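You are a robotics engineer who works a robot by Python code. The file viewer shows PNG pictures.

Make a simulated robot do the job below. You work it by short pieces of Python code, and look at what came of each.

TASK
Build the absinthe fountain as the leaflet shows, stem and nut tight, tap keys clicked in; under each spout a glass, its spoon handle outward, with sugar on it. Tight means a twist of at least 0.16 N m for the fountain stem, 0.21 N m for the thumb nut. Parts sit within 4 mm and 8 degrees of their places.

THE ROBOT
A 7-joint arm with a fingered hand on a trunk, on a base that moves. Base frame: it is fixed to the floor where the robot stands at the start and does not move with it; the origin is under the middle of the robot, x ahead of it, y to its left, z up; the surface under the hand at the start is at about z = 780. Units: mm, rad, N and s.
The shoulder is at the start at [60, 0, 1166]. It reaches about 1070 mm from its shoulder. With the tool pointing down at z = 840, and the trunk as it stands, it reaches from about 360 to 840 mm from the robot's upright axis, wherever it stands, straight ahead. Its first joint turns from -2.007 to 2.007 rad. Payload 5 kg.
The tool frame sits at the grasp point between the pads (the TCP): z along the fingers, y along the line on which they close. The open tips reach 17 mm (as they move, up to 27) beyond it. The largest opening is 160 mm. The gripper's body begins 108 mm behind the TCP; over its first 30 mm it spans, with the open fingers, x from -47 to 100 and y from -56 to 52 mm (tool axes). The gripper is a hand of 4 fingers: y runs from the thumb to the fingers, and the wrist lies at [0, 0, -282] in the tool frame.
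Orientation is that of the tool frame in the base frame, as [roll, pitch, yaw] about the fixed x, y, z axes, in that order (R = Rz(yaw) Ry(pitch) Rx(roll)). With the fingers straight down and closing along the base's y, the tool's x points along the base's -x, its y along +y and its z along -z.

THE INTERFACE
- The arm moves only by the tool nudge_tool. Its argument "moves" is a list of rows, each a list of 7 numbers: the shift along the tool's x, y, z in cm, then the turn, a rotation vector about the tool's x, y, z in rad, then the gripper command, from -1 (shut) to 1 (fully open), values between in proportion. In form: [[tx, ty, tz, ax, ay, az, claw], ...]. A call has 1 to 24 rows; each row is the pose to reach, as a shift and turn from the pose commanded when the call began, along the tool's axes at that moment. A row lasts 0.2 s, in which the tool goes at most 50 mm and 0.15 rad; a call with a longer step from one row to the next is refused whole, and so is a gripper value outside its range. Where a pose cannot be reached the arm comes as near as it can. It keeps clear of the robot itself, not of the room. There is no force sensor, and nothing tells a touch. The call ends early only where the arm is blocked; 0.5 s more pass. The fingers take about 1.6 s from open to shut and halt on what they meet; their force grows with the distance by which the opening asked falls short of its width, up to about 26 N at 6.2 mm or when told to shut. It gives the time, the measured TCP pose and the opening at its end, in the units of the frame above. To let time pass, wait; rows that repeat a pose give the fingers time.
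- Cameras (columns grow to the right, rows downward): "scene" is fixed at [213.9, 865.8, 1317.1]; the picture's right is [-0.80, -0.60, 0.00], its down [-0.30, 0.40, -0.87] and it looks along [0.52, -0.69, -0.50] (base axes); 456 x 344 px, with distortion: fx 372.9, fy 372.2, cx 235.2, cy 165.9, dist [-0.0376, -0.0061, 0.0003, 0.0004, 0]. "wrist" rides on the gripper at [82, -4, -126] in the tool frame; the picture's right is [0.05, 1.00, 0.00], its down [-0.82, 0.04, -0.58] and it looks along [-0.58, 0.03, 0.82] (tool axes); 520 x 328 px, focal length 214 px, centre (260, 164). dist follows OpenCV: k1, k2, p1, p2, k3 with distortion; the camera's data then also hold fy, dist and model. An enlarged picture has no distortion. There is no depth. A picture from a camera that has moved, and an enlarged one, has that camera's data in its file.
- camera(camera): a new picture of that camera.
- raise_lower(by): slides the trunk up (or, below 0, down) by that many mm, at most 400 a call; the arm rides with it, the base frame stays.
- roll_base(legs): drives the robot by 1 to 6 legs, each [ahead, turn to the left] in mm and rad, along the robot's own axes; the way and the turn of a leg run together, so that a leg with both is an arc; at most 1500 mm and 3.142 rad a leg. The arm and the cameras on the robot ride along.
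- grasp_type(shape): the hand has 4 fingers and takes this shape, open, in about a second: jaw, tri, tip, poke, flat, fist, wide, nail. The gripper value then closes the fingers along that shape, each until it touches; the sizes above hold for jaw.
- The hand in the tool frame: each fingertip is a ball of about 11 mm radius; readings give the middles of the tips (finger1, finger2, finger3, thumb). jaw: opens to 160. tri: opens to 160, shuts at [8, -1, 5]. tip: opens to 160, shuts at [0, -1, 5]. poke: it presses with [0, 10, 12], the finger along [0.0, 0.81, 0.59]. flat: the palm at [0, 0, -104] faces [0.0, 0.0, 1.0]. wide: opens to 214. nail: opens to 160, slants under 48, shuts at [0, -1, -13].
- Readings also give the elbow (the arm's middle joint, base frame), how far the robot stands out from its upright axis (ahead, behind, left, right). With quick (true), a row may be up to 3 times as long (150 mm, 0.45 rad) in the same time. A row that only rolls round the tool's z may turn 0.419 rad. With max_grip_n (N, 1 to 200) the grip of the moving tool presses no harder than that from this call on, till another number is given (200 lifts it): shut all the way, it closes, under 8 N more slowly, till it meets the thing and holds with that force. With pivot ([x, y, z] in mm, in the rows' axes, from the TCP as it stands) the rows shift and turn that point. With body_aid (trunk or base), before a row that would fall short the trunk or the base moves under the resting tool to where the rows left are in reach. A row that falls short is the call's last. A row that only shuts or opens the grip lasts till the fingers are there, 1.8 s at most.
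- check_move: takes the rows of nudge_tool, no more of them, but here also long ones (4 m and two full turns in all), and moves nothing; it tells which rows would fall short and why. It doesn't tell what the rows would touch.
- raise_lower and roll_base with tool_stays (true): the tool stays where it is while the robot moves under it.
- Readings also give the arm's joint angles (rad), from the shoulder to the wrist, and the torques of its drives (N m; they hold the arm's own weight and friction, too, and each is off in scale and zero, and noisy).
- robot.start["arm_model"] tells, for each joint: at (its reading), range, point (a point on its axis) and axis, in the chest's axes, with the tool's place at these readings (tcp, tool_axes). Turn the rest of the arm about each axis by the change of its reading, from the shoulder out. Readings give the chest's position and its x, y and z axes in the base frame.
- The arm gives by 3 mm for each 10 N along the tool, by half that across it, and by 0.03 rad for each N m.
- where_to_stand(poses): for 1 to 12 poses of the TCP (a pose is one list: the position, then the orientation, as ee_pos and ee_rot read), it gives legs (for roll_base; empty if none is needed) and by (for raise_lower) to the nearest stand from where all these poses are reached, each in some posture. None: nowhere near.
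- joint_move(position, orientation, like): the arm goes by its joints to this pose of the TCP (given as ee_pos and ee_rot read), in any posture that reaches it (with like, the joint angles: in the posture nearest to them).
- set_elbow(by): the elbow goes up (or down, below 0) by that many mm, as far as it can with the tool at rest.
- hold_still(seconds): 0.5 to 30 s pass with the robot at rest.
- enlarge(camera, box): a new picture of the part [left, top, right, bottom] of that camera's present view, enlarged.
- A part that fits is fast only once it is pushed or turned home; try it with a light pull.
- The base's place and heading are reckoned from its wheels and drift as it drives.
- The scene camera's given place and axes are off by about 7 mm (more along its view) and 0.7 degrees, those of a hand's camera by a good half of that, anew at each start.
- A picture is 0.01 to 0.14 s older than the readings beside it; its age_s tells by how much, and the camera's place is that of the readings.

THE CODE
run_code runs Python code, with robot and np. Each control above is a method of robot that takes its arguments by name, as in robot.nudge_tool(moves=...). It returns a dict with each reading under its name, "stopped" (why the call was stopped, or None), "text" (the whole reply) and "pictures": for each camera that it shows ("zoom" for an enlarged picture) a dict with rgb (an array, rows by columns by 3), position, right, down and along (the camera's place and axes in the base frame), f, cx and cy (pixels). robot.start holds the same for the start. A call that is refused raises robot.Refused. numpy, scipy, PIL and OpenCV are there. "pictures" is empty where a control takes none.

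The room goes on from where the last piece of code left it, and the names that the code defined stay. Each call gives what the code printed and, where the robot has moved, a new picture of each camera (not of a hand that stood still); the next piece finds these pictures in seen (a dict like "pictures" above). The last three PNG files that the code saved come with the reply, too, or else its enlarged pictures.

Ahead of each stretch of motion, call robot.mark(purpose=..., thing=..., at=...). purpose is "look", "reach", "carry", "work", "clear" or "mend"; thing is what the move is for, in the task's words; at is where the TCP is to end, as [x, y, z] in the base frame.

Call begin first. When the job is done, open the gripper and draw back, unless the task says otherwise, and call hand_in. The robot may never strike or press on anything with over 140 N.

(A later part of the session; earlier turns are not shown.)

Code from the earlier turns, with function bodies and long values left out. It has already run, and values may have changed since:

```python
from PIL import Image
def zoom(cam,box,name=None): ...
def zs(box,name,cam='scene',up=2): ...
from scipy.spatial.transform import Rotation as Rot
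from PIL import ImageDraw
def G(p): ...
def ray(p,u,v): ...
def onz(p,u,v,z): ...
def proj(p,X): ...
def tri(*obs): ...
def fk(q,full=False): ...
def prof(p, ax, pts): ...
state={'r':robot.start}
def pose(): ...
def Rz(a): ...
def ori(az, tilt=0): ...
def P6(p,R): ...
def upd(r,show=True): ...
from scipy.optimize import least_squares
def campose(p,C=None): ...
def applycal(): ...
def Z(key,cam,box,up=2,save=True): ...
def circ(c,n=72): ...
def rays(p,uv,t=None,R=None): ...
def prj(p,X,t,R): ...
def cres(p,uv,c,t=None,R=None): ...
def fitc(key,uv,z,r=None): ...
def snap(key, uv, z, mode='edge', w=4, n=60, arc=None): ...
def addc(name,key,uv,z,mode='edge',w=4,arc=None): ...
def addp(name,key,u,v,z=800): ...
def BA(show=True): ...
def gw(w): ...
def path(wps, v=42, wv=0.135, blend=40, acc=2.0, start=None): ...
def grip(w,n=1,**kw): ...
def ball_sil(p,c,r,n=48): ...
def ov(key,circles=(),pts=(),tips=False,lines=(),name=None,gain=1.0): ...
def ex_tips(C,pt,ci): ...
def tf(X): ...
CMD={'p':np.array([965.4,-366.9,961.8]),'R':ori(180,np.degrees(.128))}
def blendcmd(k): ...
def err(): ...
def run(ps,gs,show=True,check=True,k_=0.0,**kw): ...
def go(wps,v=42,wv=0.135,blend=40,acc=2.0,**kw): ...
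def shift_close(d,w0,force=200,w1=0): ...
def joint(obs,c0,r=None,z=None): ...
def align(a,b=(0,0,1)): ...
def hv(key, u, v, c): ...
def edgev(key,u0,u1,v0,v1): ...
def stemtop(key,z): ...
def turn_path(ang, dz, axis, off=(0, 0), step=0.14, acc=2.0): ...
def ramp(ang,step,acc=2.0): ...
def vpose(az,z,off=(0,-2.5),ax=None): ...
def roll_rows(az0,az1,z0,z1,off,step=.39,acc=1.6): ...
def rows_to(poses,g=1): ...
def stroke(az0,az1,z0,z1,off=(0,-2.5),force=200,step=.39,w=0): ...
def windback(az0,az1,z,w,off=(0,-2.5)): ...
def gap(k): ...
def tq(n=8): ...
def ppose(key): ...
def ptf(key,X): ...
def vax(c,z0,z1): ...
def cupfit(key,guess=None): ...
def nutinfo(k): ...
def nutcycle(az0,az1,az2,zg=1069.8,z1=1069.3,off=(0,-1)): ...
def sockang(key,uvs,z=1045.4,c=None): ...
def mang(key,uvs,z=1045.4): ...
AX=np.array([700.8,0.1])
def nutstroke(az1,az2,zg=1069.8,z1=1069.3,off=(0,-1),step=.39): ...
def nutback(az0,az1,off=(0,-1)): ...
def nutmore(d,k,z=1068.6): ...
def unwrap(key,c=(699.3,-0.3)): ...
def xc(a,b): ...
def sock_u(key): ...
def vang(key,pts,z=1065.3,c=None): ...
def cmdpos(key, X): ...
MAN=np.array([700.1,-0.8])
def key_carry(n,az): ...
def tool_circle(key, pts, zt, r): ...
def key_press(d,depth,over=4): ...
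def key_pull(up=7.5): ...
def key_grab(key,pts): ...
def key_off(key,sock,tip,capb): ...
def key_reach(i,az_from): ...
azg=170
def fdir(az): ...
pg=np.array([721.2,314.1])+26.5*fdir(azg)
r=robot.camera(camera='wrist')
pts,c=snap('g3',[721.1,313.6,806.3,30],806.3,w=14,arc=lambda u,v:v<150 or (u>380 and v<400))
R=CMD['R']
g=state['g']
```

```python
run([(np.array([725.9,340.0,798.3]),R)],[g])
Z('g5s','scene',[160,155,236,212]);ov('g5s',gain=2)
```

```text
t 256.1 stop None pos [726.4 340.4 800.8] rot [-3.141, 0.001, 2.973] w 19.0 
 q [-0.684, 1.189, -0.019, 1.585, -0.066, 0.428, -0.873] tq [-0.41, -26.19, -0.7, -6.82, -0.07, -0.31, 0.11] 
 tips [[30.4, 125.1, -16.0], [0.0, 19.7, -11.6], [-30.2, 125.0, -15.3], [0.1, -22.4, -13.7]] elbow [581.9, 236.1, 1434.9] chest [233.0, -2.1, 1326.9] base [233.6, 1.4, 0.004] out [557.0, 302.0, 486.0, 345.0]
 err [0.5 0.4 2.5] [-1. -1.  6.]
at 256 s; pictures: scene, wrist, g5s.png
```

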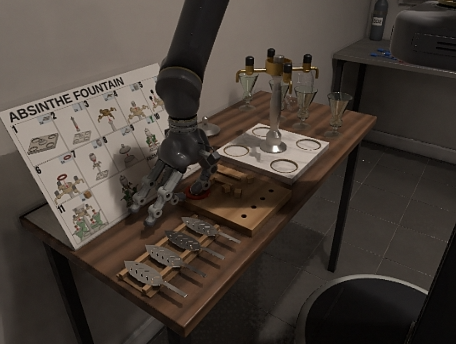

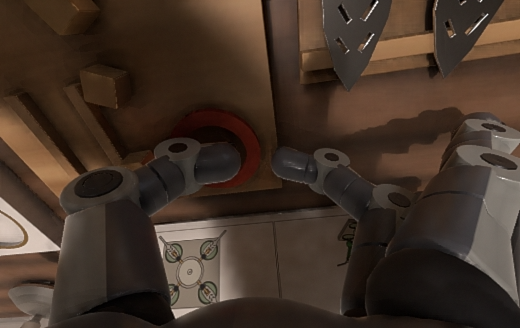

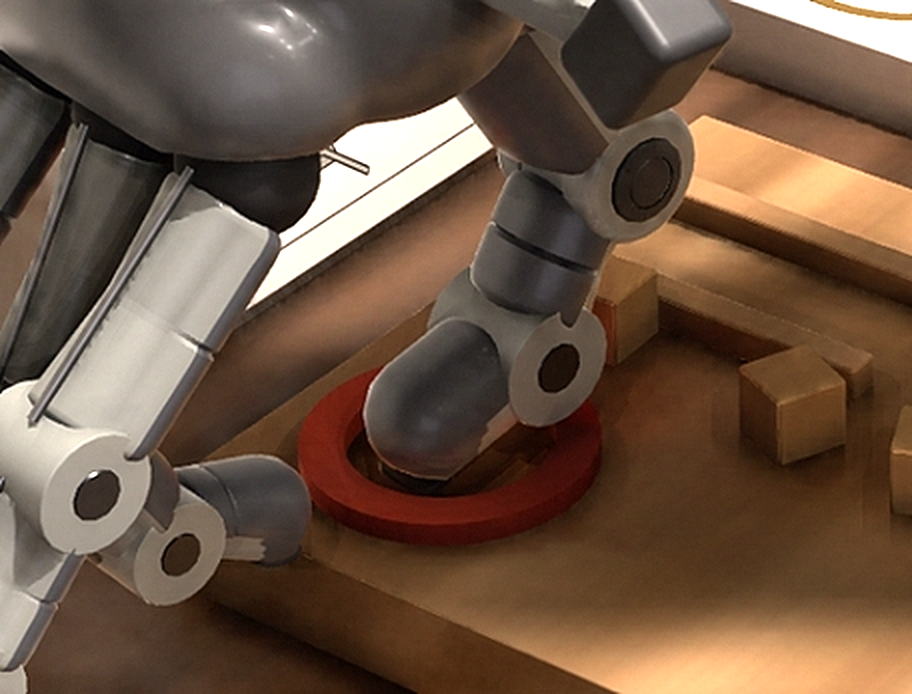

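```python
grip(0,max_grip_n=5)
Z('g6','wrist',[170,90,320,200]);ov('g6',tips=True,gain=2);Z('g6s','scene',[160,155,236,212]);ov('g6s',gain=2)
```

```text
t 256.8 stop None pos [726.9 340.8 800.6] rot [-3.141, 0.001, 2.973] w 7.6 
 q [-0.684, 1.187, -0.019, 1.585, -0.066, 0.428, -0.874] tq [-0.67, -25.47, 0.06, -5.12, 0.11, -0.19, 0.13] 
 tips [[30.4, 125.1, -16.0], [-0.5, 13.2, -11.4], [-30.2, 125.0, -15.3], [0.3, -15.9, -13.8]] elbow [581.9, 236.1, 1434.9] chest [233.2, -2.1, 1326.8] base [233.6, 1.4, 0.004] out [557.0, 302.0, 486.0, 345.0]
at 257 s; pictures: scene, wrist, g6.png, g6s.png
```

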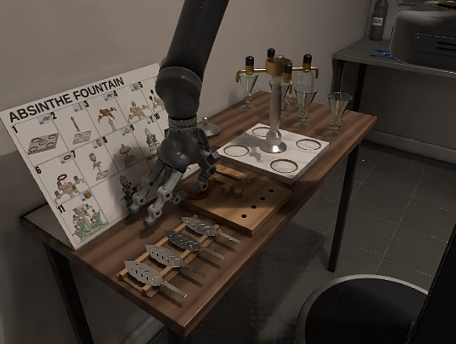

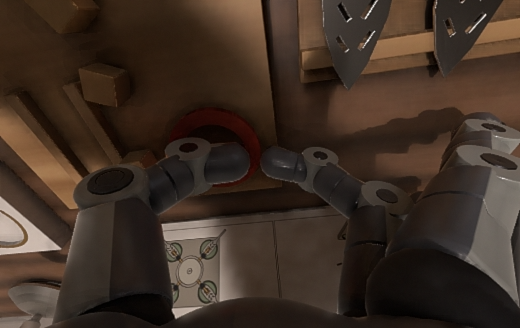

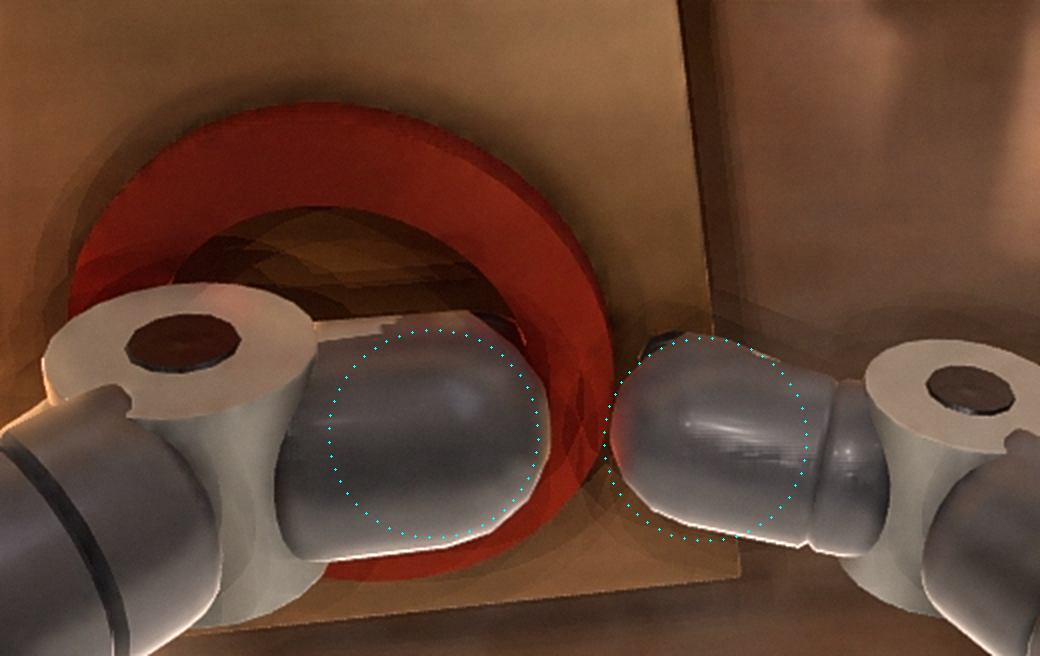

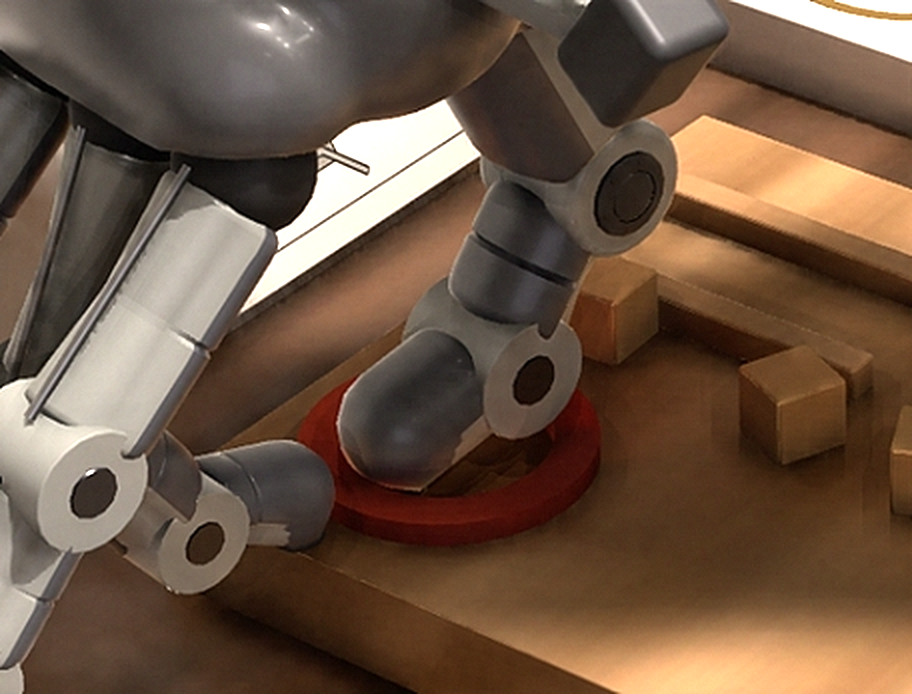

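```python
robot.mark(purpose='carry',thing='red gasket',at=[700,25,1075])
p0=CMD['p'].copy()
run([(p0+[0,0,z],R) for z in(0,0,4,12,20,28,36)],[-1]*7,max_grip_n=5)
Z('g7','wrist',[170,90,320,200]);ov('g7',tips=True,gain=2);Z('g7s','scene',[160,140,236,197]);ov('g7s',gain=2)
```

```text
t 258.7 stop None pos [727.  341.4 833.1] rot [3.141, 0.001, 2.973] w 2.0 
 q [-0.682, 1.11, -0.017, 1.637, -0.079, 0.457, -0.88] tq [-0.67, -27.63, -1.14, -5.81, -0.03, 0.09, 0.03] 
 tips [[30.2, 99.6, 2.3], [1.2, 9.8, -11.6], [-29.5, 100.3, 2.9], [0.3, -15.9, -13.8]] elbow [577.1, 228.7, 1461.9] chest [233.5, -1.7, 1326.8] base [233.6, 1.4, 0.004] out [557.0, 302.0, 460.0, 345.0]
 err [ 1.1  1.4 -1.2] [ 0. -1.  6.]
at 259 s; pictures: scene, wrist, g7.png, g7s.png
```

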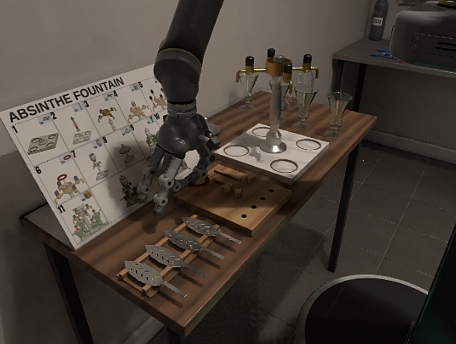

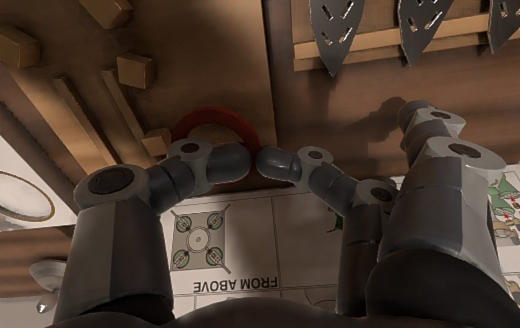

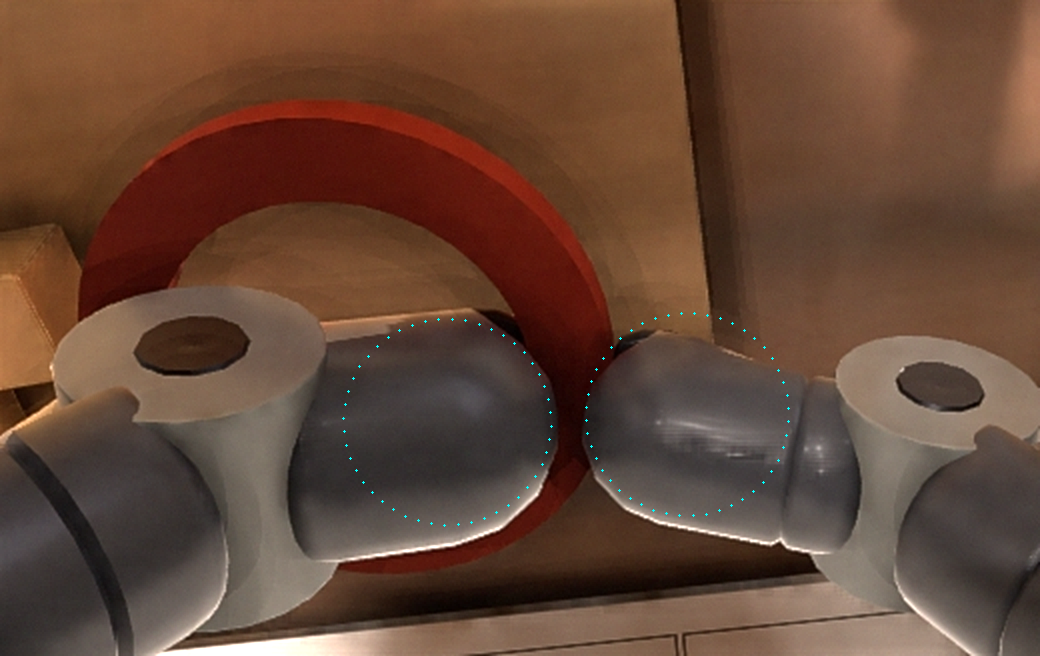

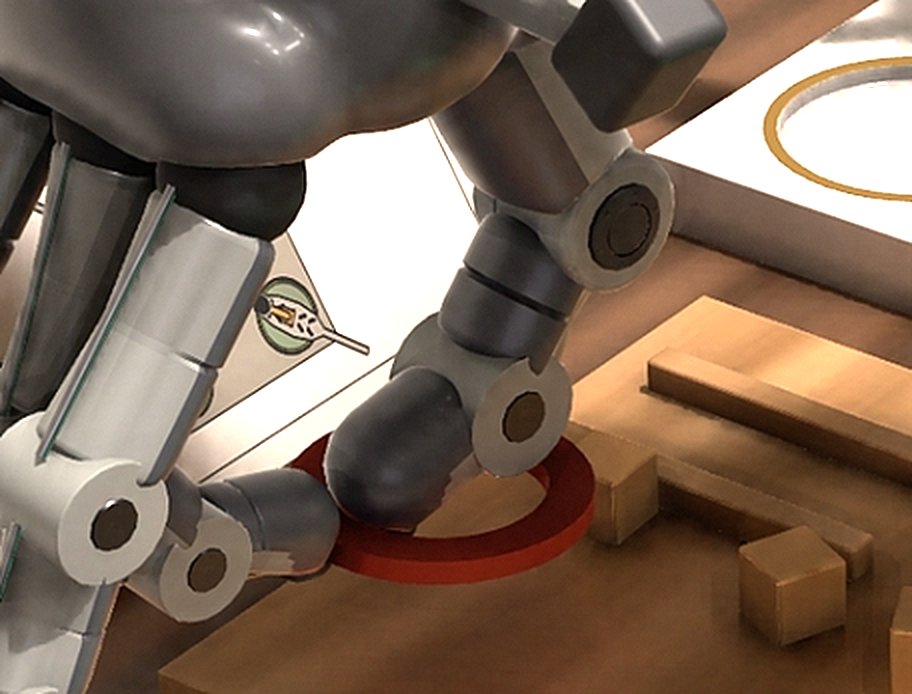

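```python
def ringfit(obs,key0,x0):
    # obs: (key, r, dz, pts); pose in the tool frame of key0: centre of top face, tilts
    def curve(x,key,r,dz):
        p,Rt=ppose(key);Rr=Rot.from_rotvec([x[3],x[4],0]).as_matrix();a=np.linspace(0,2*np.pi,1440)
        L=np.c_[r*np.cos(a),r*np.sin(a),np.full_like(a,dz)]@Rr.T+x[:3]
        return proj(key,L@Rt.T+p)
    def res(x):
        o=[]
        for key,r,dz,pts in obs:
            E=curve(x,key,r,dz);
            for q in pts:
                d=np.linalg.norm(E-q,axis=1);i=np.clip(d.argmin(),1,len(E)-2);t=E[i+1]-E[i-1];t/=np.linalg.norm(t);v=np.array(q)-E[i];o.append(t[0]*v[1]-t[1]*v[0])
        return np.array(o)
    s=least_squares(res,x0,loss='soft_l1',x_scale=[1,1,1,.02,.02],diff_step=None);return s.x,res(s.x).round(1),curve
obs=[('g7',30,0,[(320,117),(450,149),(540,225),(80,290),(400,572),(480,557),(560,505)]),('g7',21,0,[(320,202),(230,225),(420,222),(490,270)]),('g7',30,5,[(320,100),(450,128),(540,200)])]
obs2=[('g7s',30,0,[(450,561),(520,548),(570,440),(300,460)]),('g7s',30,5,[(450,582),(520,570),(585,530)]),('g7s',21,0,[(450,538),(520,520),(550,485)])]
for o in(obs,obs+obs2):
    x,rs,cv=ringfit(o,'g7',np.array([0,-27,-5,0,0.]));print(x,np.degrees(x[3:]),rs)
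print(ppose('g7'),AX,MAN)
```

```text
[ -0.231 -27.589  -3.005  -0.024  -0.007] [-1.38  -0.377] [-0.7 -0.3  8.5 -0.5  1.3 -0.7 -0.3  0.9  0.6 -1.1 -3.4 -0.  -0.2  7.2]
[  0.928 -23.951  -4.957  -0.259   0.048] [-14.812   2.734] [  -1.9   -3.     8.   -51.2   -1.    18.5   37.7   -1.1  -13.2   -1.1   -0.     0.     4.    16.    95.5   75.7  133.5  237.    -0.2  -11.6   -2.9
 -148.  -176.1 -170.9]
(array([726.998, 340.693, 834.041]), array([[-0.986,  0.169,  0.002],
       [ 0.169,  0.986,  0.   ],
       [-0.001,  0.   , -1.   ]])) [700.8   0.1] [700.1  -0.8]
at 259 s; pictures: none, as the robot has not moved
```

```python
def ringfit(obs,key0,x0):
    p,Rt=ppose(key0)
    def pts3(x,r,dz,n=1440):
        Rr=Rot.from_rotvec([x[3],x[4],0]).as_matrix();a=np.linspace(0,2*np.pi,n)
        return (np.c_[r*np.cos(a),r*np.sin(a),np.full_like(a,dz)]@Rr.T+x[:3])@Rt.T+p
    def res(x):
        o=[]
        for key,r,dz,pts in obs:
            E=proj(key,pts3(x,r,dz))
            for q in pts:
                d=np.linalg.norm(E-q,axis=1);i=np.clip(d.argmin(),1,len(E)-2);t=E[i+1]-E[i-1];t/=np.linalg.norm(t);v=np.array(q)-E[i];o.append(t[0]*v[1]-t[1]*v[0])
        return np.array(o)
    s=least_squares(res,x0,loss='soft_l1',x_scale=[1,1,1,.02,.02]);return s.x,res(s.x).round(1),pts3
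x,rs,p3=ringfit(obs+obs2,'g7',np.array([0,-27,-3,0,0.]));print(x,np.degrees(x[3:]),rs)
x,rs,p3=ringfit(obs,'g7',np.array([0,-27,-3,0,0.]));GX=x
def ovp(key,sets,gain=2):
    p=G(key);im=Image.fromarray(np.clip(p['rgb']*float(gain),0,255).astype(np.uint8));d=ImageDraw.Draw(im)
    for X in sets:
        for u,v in proj(p,X): d.ellipse([u-1,v-1,u+1,v+1],fill=(0,255,0))
    im.save(key+'.png')
for k in('g7','g7s'): ovp(k,[p3(x,30,0,60),p3(x,21,0,60),p3(x,30,5,60)])
```

```text
[ -0.508 -28.008  -2.332  -0.036  -0.017] [-2.072 -0.991] [ 0.4 -1.   6.  -0.2  1.  -1.5 -2.5  2.3  2.9 -1.5 -5.5  0.6 -1.1  4.8  1.  -0.4 -2.5 12.4  2.1 -0.4 -6.5 -1.7 -5.6 -9.5]
at 259 s; pictures: g7.png, g7s.png
```

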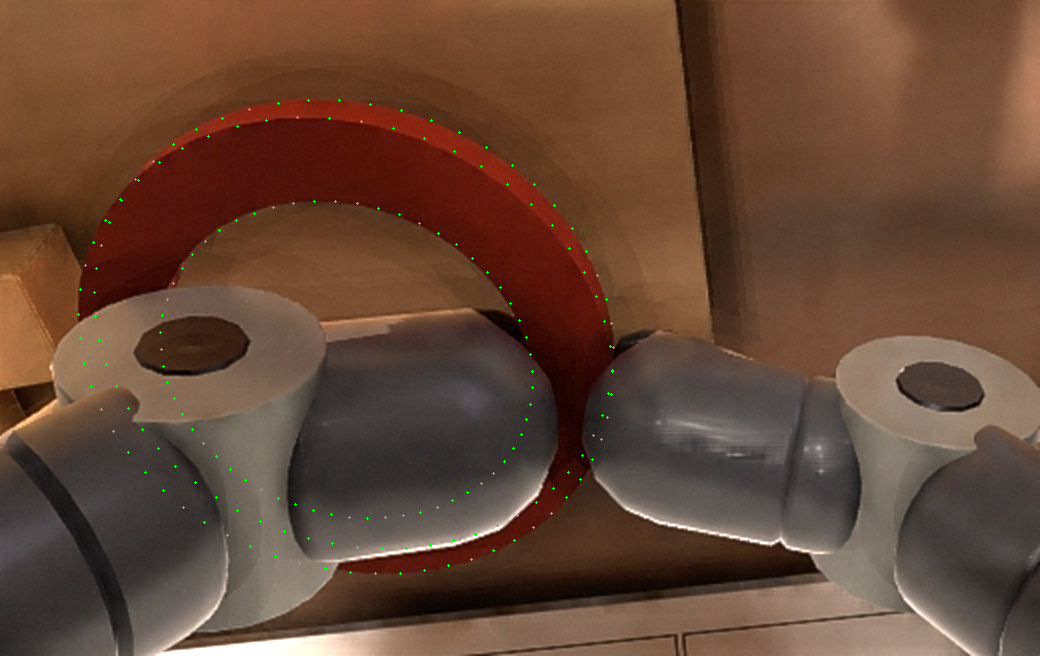

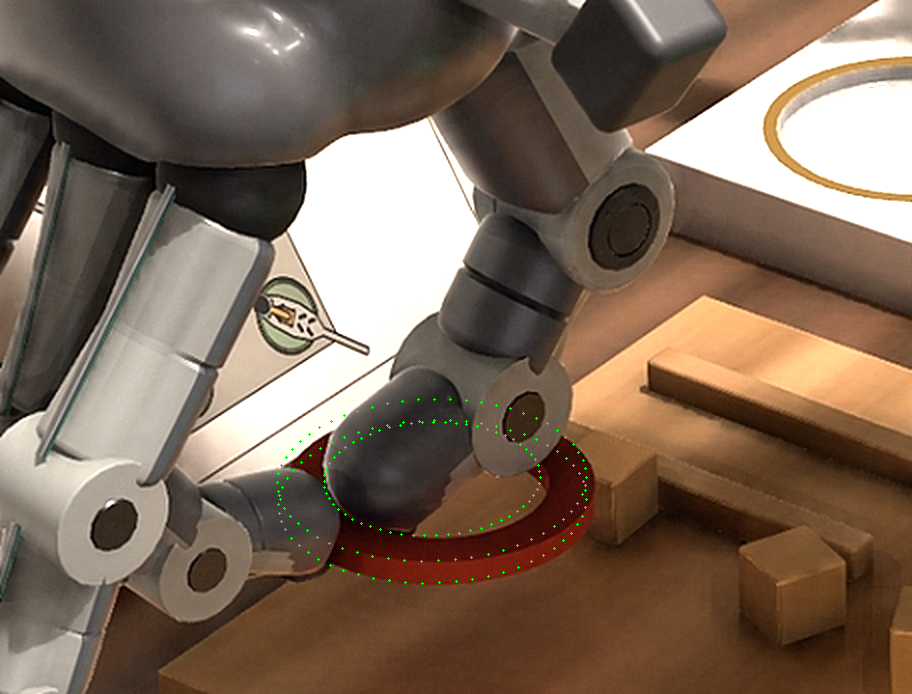

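```python
Rg=ori(181.3)@Rot.from_euler('x',-10,degrees=True).as_matrix()
gb=np.array([-0.3,-27.6,2.1])
def gpose(c): return np.array(c,float)-Rg@gb
print(gpose([700.1,-1.5,1062.8]), Rg@np.array([0,-15.9,-13.8])+gpose([700.1,-1.5,1062.8]))
robot.mark(purpose='carry',thing='red gasket',at=gpose([700.1,-1.5,1063]).tolist())
go([([722,310,930],ori(172),None),([708,190,1115],ori(178),None),(gpose([700.1,5,1110]),Rg,None),(gpose([700.1,-1.5,1078]),Rg,None)],v=40,blend=50)
Z('g8','wrist',[160,90,320,215]);ov('g8',circles=[(700.1,-.8,1053.5,35.15),(700.1,-.8,1053.5,31)],gain=1.5);Z('g8s','scene',[235,25,311,82]);ov('g8s',circles=[(700.1,-.8,1053.5,35.15)],gain=1.5)
```

```text
[ 699.192   25.302 1069.661] [ 699.601    7.252 1080.49 ]
t 262.0 stop None pos [ 699.1   24.2 1085.6] rot [2.962, 0.001, -3.116] w 2.0 
 q [0.133, 0.347, 0.079, 2.243, 0.099, 0.677, -2.061] tq [-0.66, -16.82, -0.26, -7.81, 0.36, 0.14, 0.21] 
 tips [[30.2, 99.6, 2.3], [1.2, 9.8, -11.6], [-29.5, 100.3, 2.9], [0.3, -15.9, -13.8]] elbow [462.9, -22.4, 1678.7] chest [233.1, -2.0, 1326.6] base [233.6, 1.4, 0.004] out [530.0, 302.0, 345.0, 345.0]
 err [-0.1 -1.1  0.7] [ 5. -1.  3.]
at 262 s; pictures: scene, wrist, g8.png, g8s.png
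```

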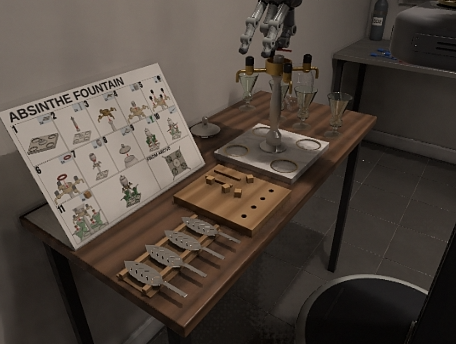

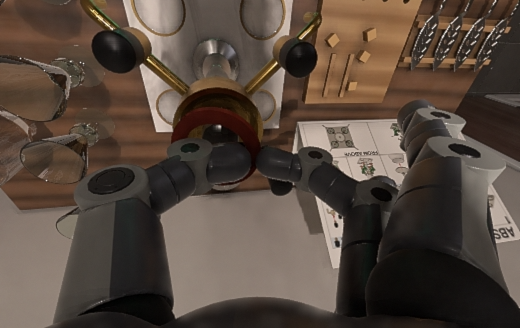

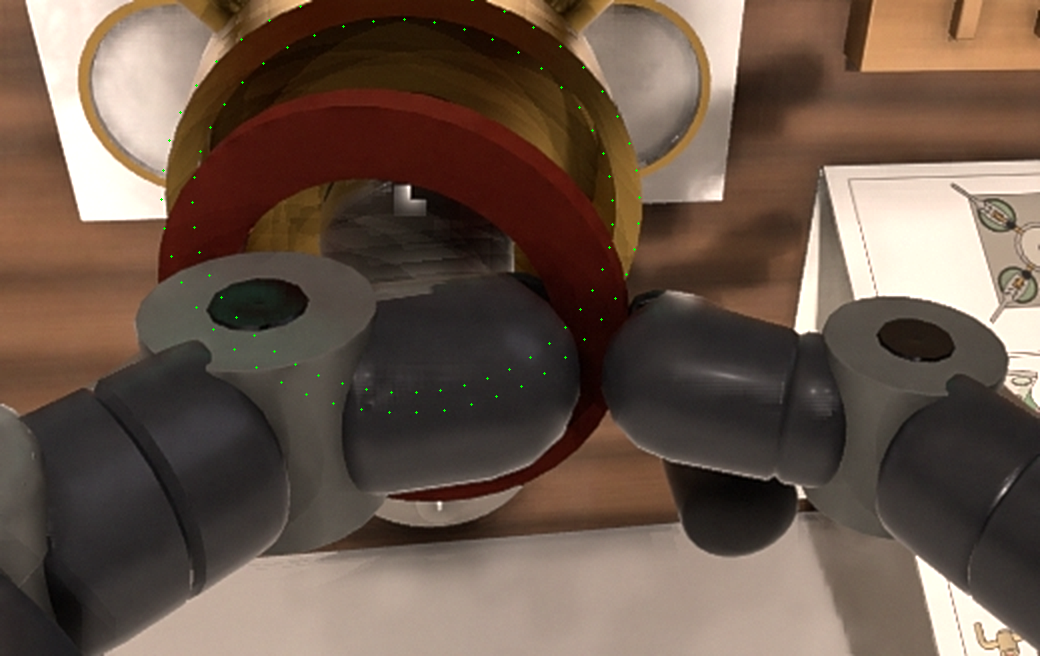

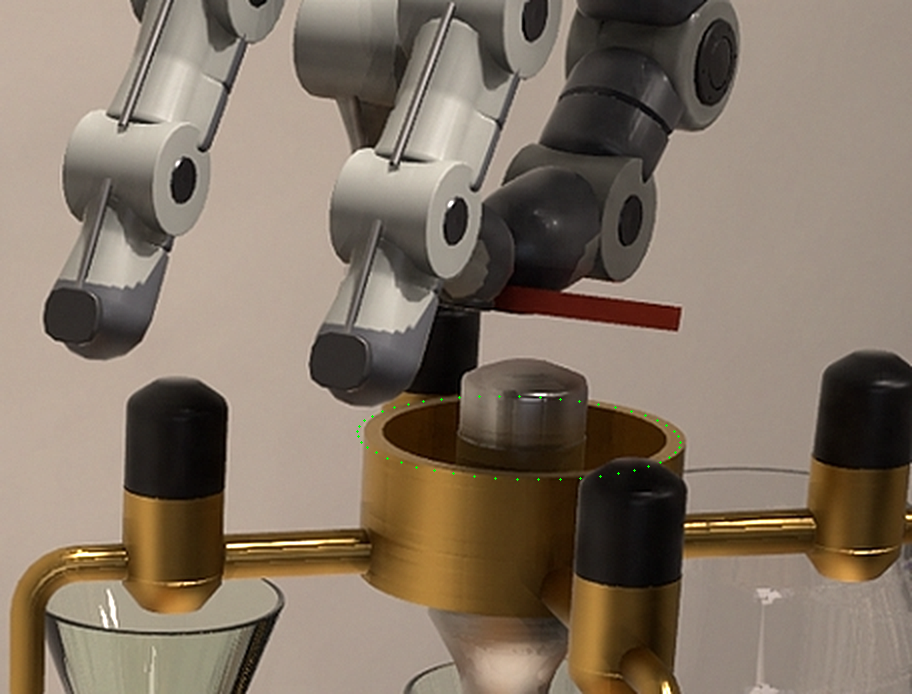

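```python
Z('g9','wrist',[160,70,290,190]);Z('g9s','scene',[255,42,300,76])
pts,cc=snap('g8',[700.1,-.8,1053.5,31],1053.5,w=7,arc=lambda u,v:v<130 or (u>590 and v<200));print('inner',cc,len(pts),ptf('g8',cc))
pts,cc2=snap('g8',[700.1,-.8,1053.5,35.15],1053.5,w=7,arc=lambda u,v:(v>60 and v<200) or (u>590 and 60<v<260));print('outer',cc2,len(pts),ptf('g8',cc2))
_,_,p3=ringfit([('g8',30,0,[(340,103),(160,270),(420,499),(580,440)]),('g8',21,0,[(360,179),(470,208)])],'g8',GX)
for k in('g9','g9s'): ovp(k,[p3(GX,30,0,60),p3(GX,21,0,60),p3(GX,30,5,60),circ([700.1,-.8,1053.5,31],60),circ([700.1,-.8,1053.5,35.15],60)],gain=1.7)
```

```text
inner [ 699.473   -0.449 1053.5     30.924] 22 [ -0.325 -29.872  26.798]
outer [ 699.672   -0.43  1053.5     35.025] 15 [ -0.524 -29.858  26.801]
at 262 s; pictures: g9.png, g9s.png
```

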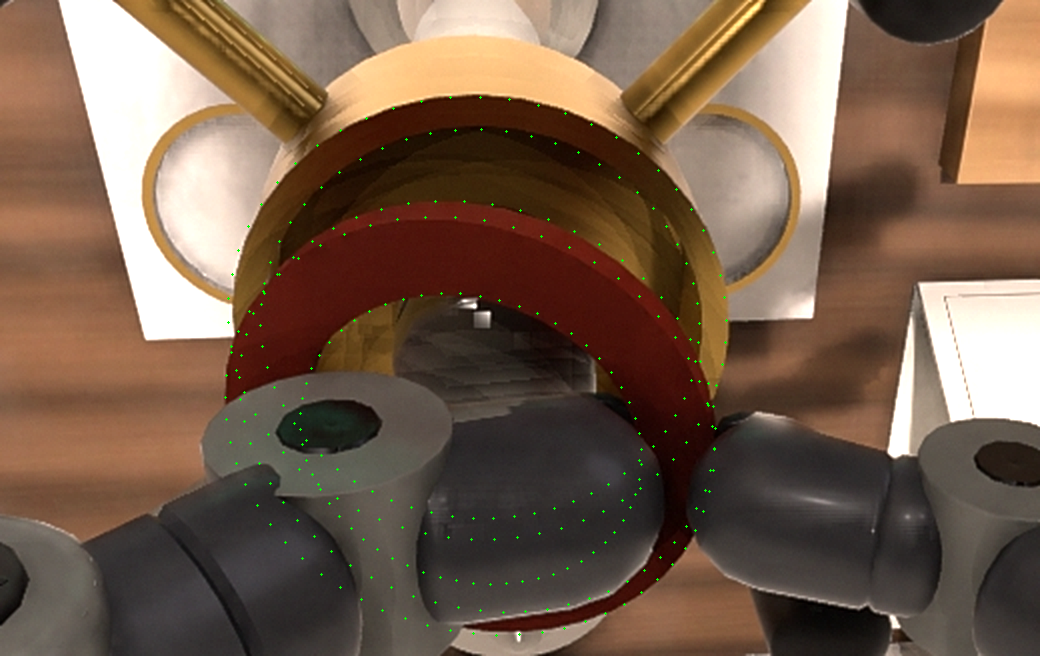

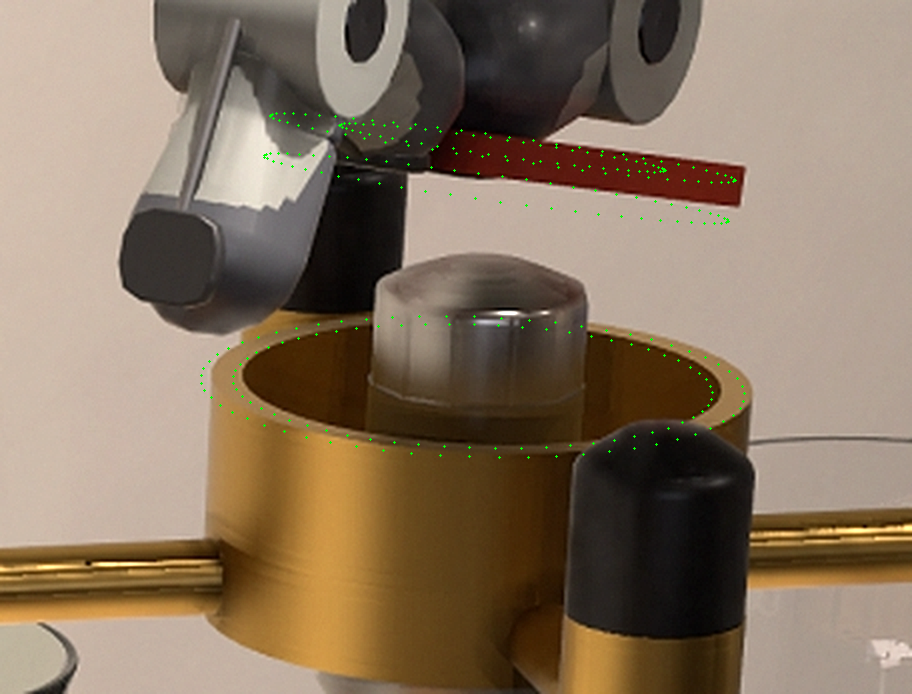

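```python
pp,RR=ppose('g8');gb=np.array([0.0,-27.5,1.6])
d=RR@(np.array([-0.4,-29.87,26.8])-gb);print('cup from ring bottom',d)
tgt=CMD['p']+d+[0,-0.6,10.0];print(tgt,CMD['p'])
run([(CMD['p']+(tgt-CMD['p'])*np.array([min(1,2*t),min(1,2*t),t]),Rg) for t in(.3,.7,1)],[-1]*3)
Z('g10','wrist',[160,70,290,190]);Z('g10s','scene',[255,42,300,76])
pts,cc=snap('g10',[699.6,-.45,1053.5,35.15],1053.5,w=8,arc=lambda u,v:v<330);print('outer',cc,len(pts),ppose('g10')[1]@(ptf('g10',cc)-gb))
ov('g10',circles=[cc],gain=1.7);ov('g10s',gain=1.7)
```

```text
cup from ring bottom [  0.396   2.122 -25.222]
[ 699.588   26.824 1069.639] [ 699.192   25.302 1084.861]
t 263.0 stop None pos [ 699.    25.9 1071.6] rot [2.968, 0.003, -3.117] w 2.0 
 q [0.098, 0.379, 0.049, 2.25, 0.14, 0.632, -2.07] tq [-0.7, -15.75, 0.13, -6.25, 0.14, 0.08, 0.22] 
 tips [[30.2, 99.6, 2.3], [1.2, 9.8, -11.6], [-29.5, 100.3, 2.9], [-0.4, -15.5, -13.8]] elbow [471.6, -14.4, 1670.4] chest [233.0, -2.2, 1326.9] base [233.6, 1.4, 0.004] out [529.0, 302.0, 345.0, 345.0]
 err [-0.6 -0.9  2. ] [-1. -3.  2.]
outer [ 701.95    -0.555 1053.5     36.554] 15 [  2.714   0.689 -11.294]
at 263 s; pictures: scene, wrist, g10.png, g10s.png
```

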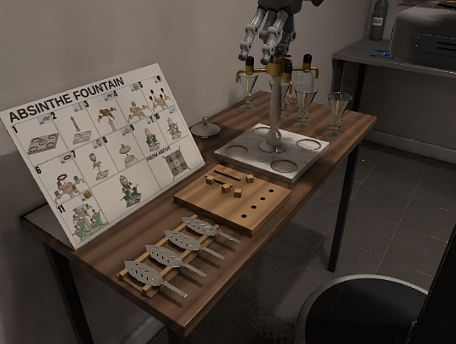

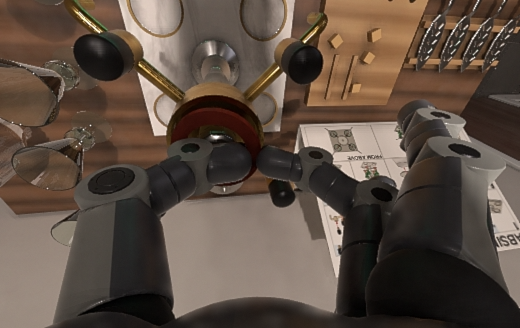

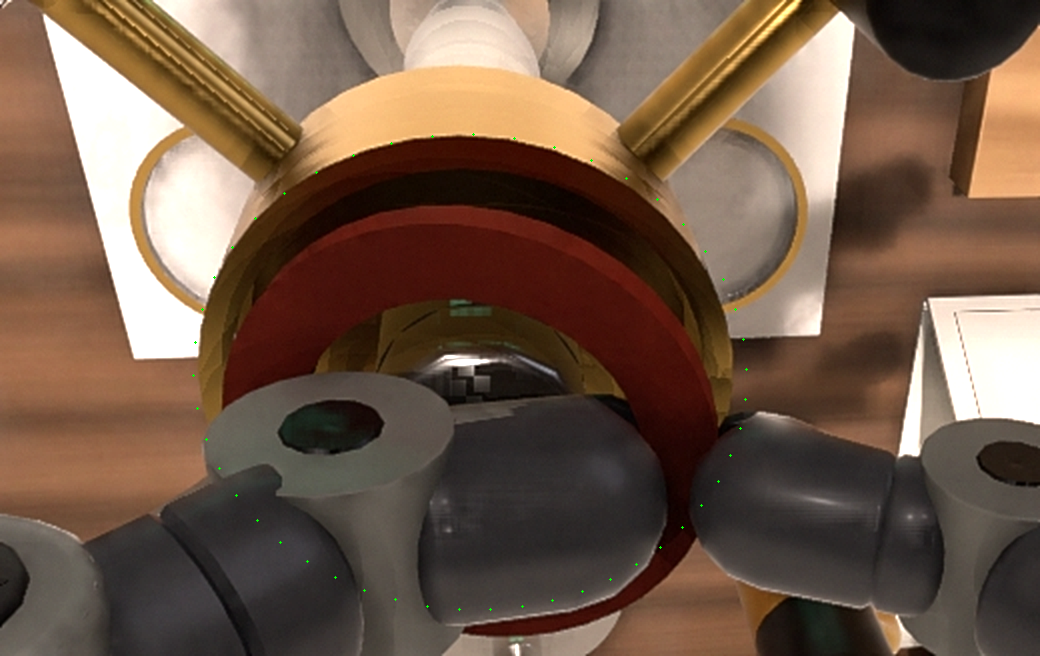

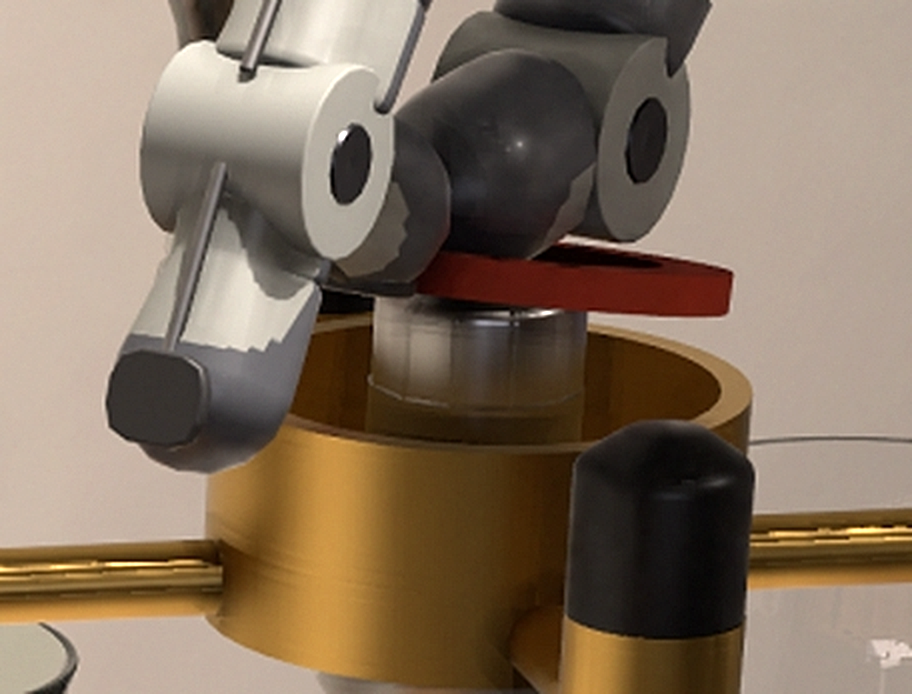

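```python
uv=[(470,136),(200,370),(733,370),(285,194),(627,178),(209,305),(724,310)]
c=fitc('g10',uv,1053.5);print(c,ppose('g10')[1]@(ptf('g10',c)-gb))
c=fitc('g10',uv,1053.5,r=35.1);print(c,ppose('g10')[1]@(ptf('g10',c)-gb))
ob=[('g10',30,0,[(440,222),(224,390),(490,636),(670,580),(290,265)]),('g10',21,0,[(460,299),(580,335),(335,345)]),('g10',30,5,[(450,206)])]
x,rs,p3=ringfit(ob,'g10',GX);print(x,rs)
ovp('g10',[circ(c,60),p3(x,30,0,60),p3(x,21,0,60)],1.7);ovp('g10s',[circ(c,60),p3(x,30,0,60),p3(x,30,5,60)],1.7)
```

```text
[ 700.456   -1.074 1053.5     34.991] [  1.219   0.169 -11.294]
[ 700.706   -1.076 1053.062   35.1  ] [  1.47    0.167 -11.731]
[  1.33  -25.996  -6.475   0.001   0.043] [ 0.5  0.2 -0.1  0.  -4.6  0.  -1.4 -0.1  3.6]
at 263 s; pictures: g10.png, g10s.png
```

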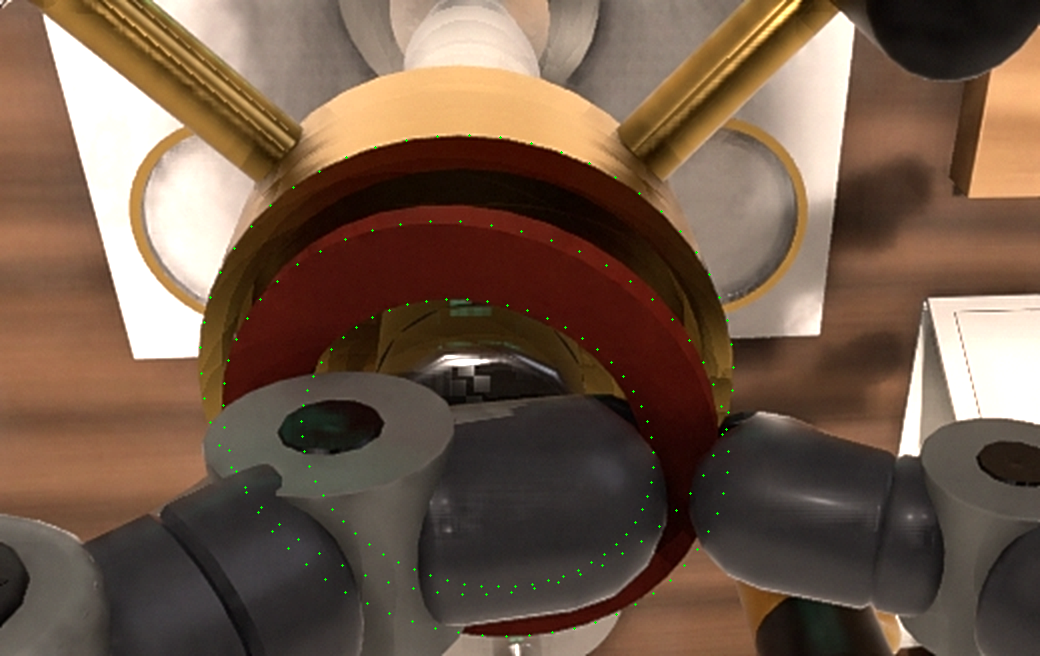

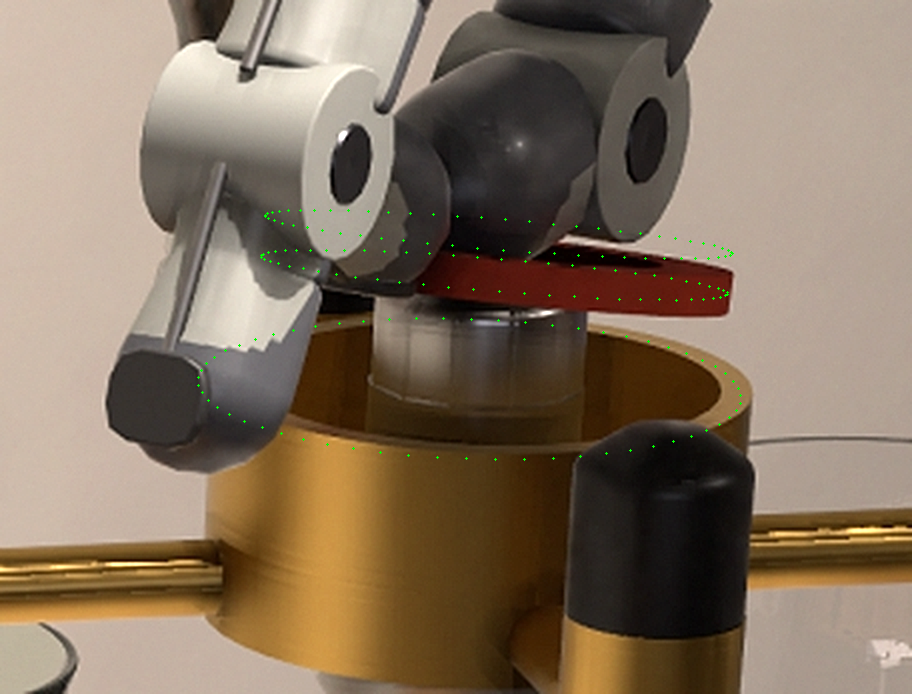

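```python
run([(CMD['p']+[1.3,-0.2,0.2],Rg)],[-1])
Z('g11','wrist',[160,70,290,190]);Z('g11s','scene',[255,42,300,76])
pts,c=snap('g11',[700.4,-1.0,1053.5,35.05],1053.5,w=5,arc=lambda u,v:v<160 or 290<v<385);print(c,len(pts),ppose('g11')[1]@(ptf('g11',c)-gb))
ovp('g11',[circ(c,60)],1.7);ov('g11s',gain=1.7)
```

```text
t 263.4 stop None pos [ 699.4   25.9 1071.5] rot [2.969, 0.002, -3.119] w 2.0 
 q [0.096, 0.38, 0.049, 2.246, 0.138, 0.634, -2.068] tq [-1.01, -15.28, -0.39, -8.26, 0.13, -0.34, 0.19] 
 tips [[30.2, 99.6, 2.3], [1.2, 9.8, -11.6], [-29.5, 100.3, 2.9], [-0.4, -15.5, -13.8]] elbow [471.6, -14.4, 1670.4] chest [232.8, -2.0, 1326.8] base [233.6, 1.4, 0.004] out [529.0, 302.0, 345.0, 345.0]
 err [-1.5 -0.7  1.7] [-2. -2. -0.]
[ 700.71    -1.339 1053.5     35.086] 16 [  1.081  -0.088 -11.224]
at 263 s; pictures: scene, wrist, g11.png, g11s.png
```

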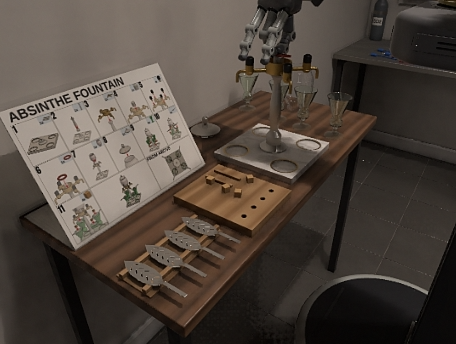

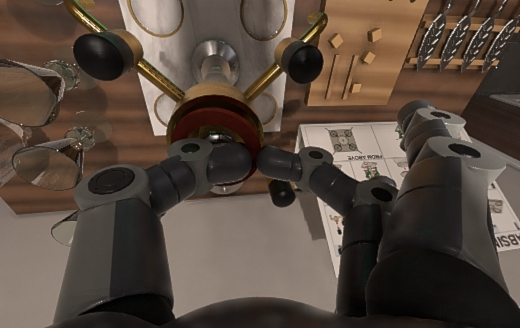

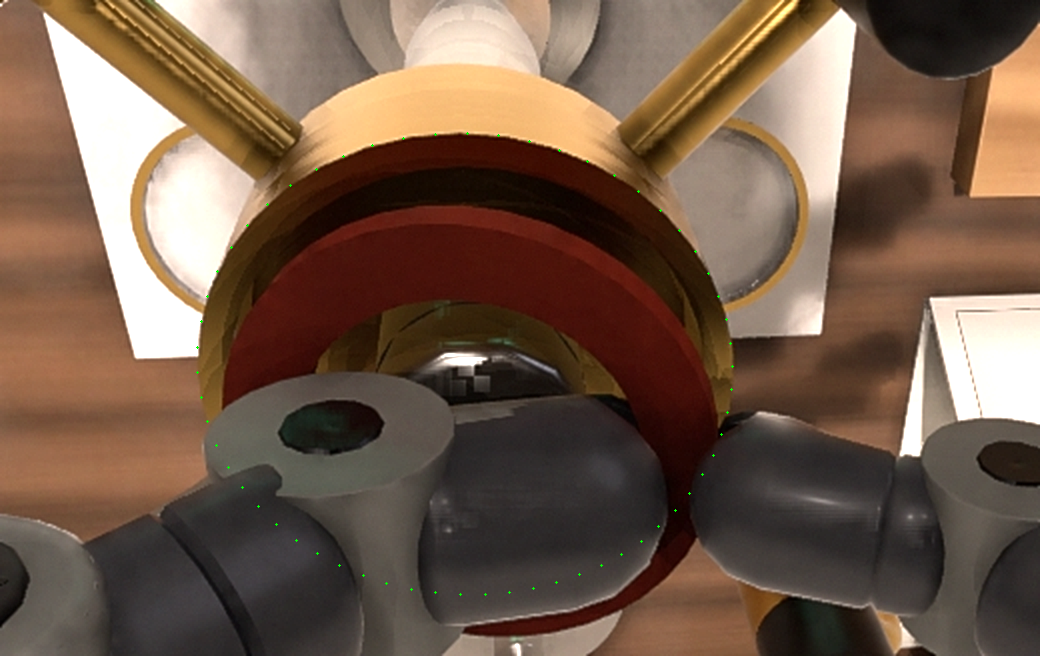

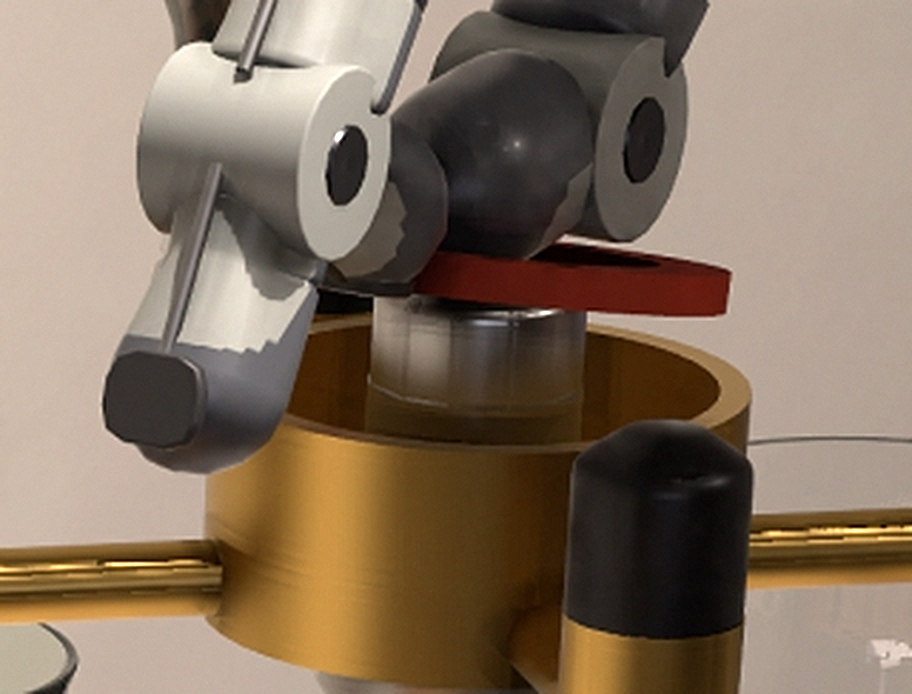

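```python
run([(CMD['p']+[-0.2,-0.3,2.2],Rg)],[-1])
Z('g11','wrist',[160,70,290,190]);Z('g11s','scene',[255,42,300,76])
pts,c=snap('g11',[700.4,-1.0,1053.5,35.05],1053.5,w=8,arc=lambda u,v:v<160 or 290<v<385);print(c,len(pts),ppose('g11')[1]@(ptf('g11',c)-gb))
ovp('g11',[circ(c,60)],1.7);ov('g11s',gain=1.7)
```

```text
t 263.9 stop None pos [ 700.5   25.8 1071.9] rot [2.969, 0.003, -3.117] w 2.1 
 q [0.098, 0.379, 0.049, 2.244, 0.136, 0.639, -2.07] tq [1.33, -15.89, 0.1, -7.78, 0.34, 0.32, 0.07] 
 tips [[30.2, 99.6, 2.3], [1.2, 9.8, -11.6], [-29.5, 100.3, 2.9], [-0.7, -15.6, -13.7]] elbow [471.6, -14.4, 1670.4] chest [232.8, -0.2, 1326.2] base [233.6, 1.4, 0.004] out [531.0, 302.0, 345.0, 345.0]
 err [-0.2 -0.5 -0.1] [-2. -3.  2.]
[ 700.321   -0.74  1053.5     34.849] 18 [ -1.274   0.079 -11.006]
at 264 s; pictures: scene, wrist, g11.png, g11s.png
```

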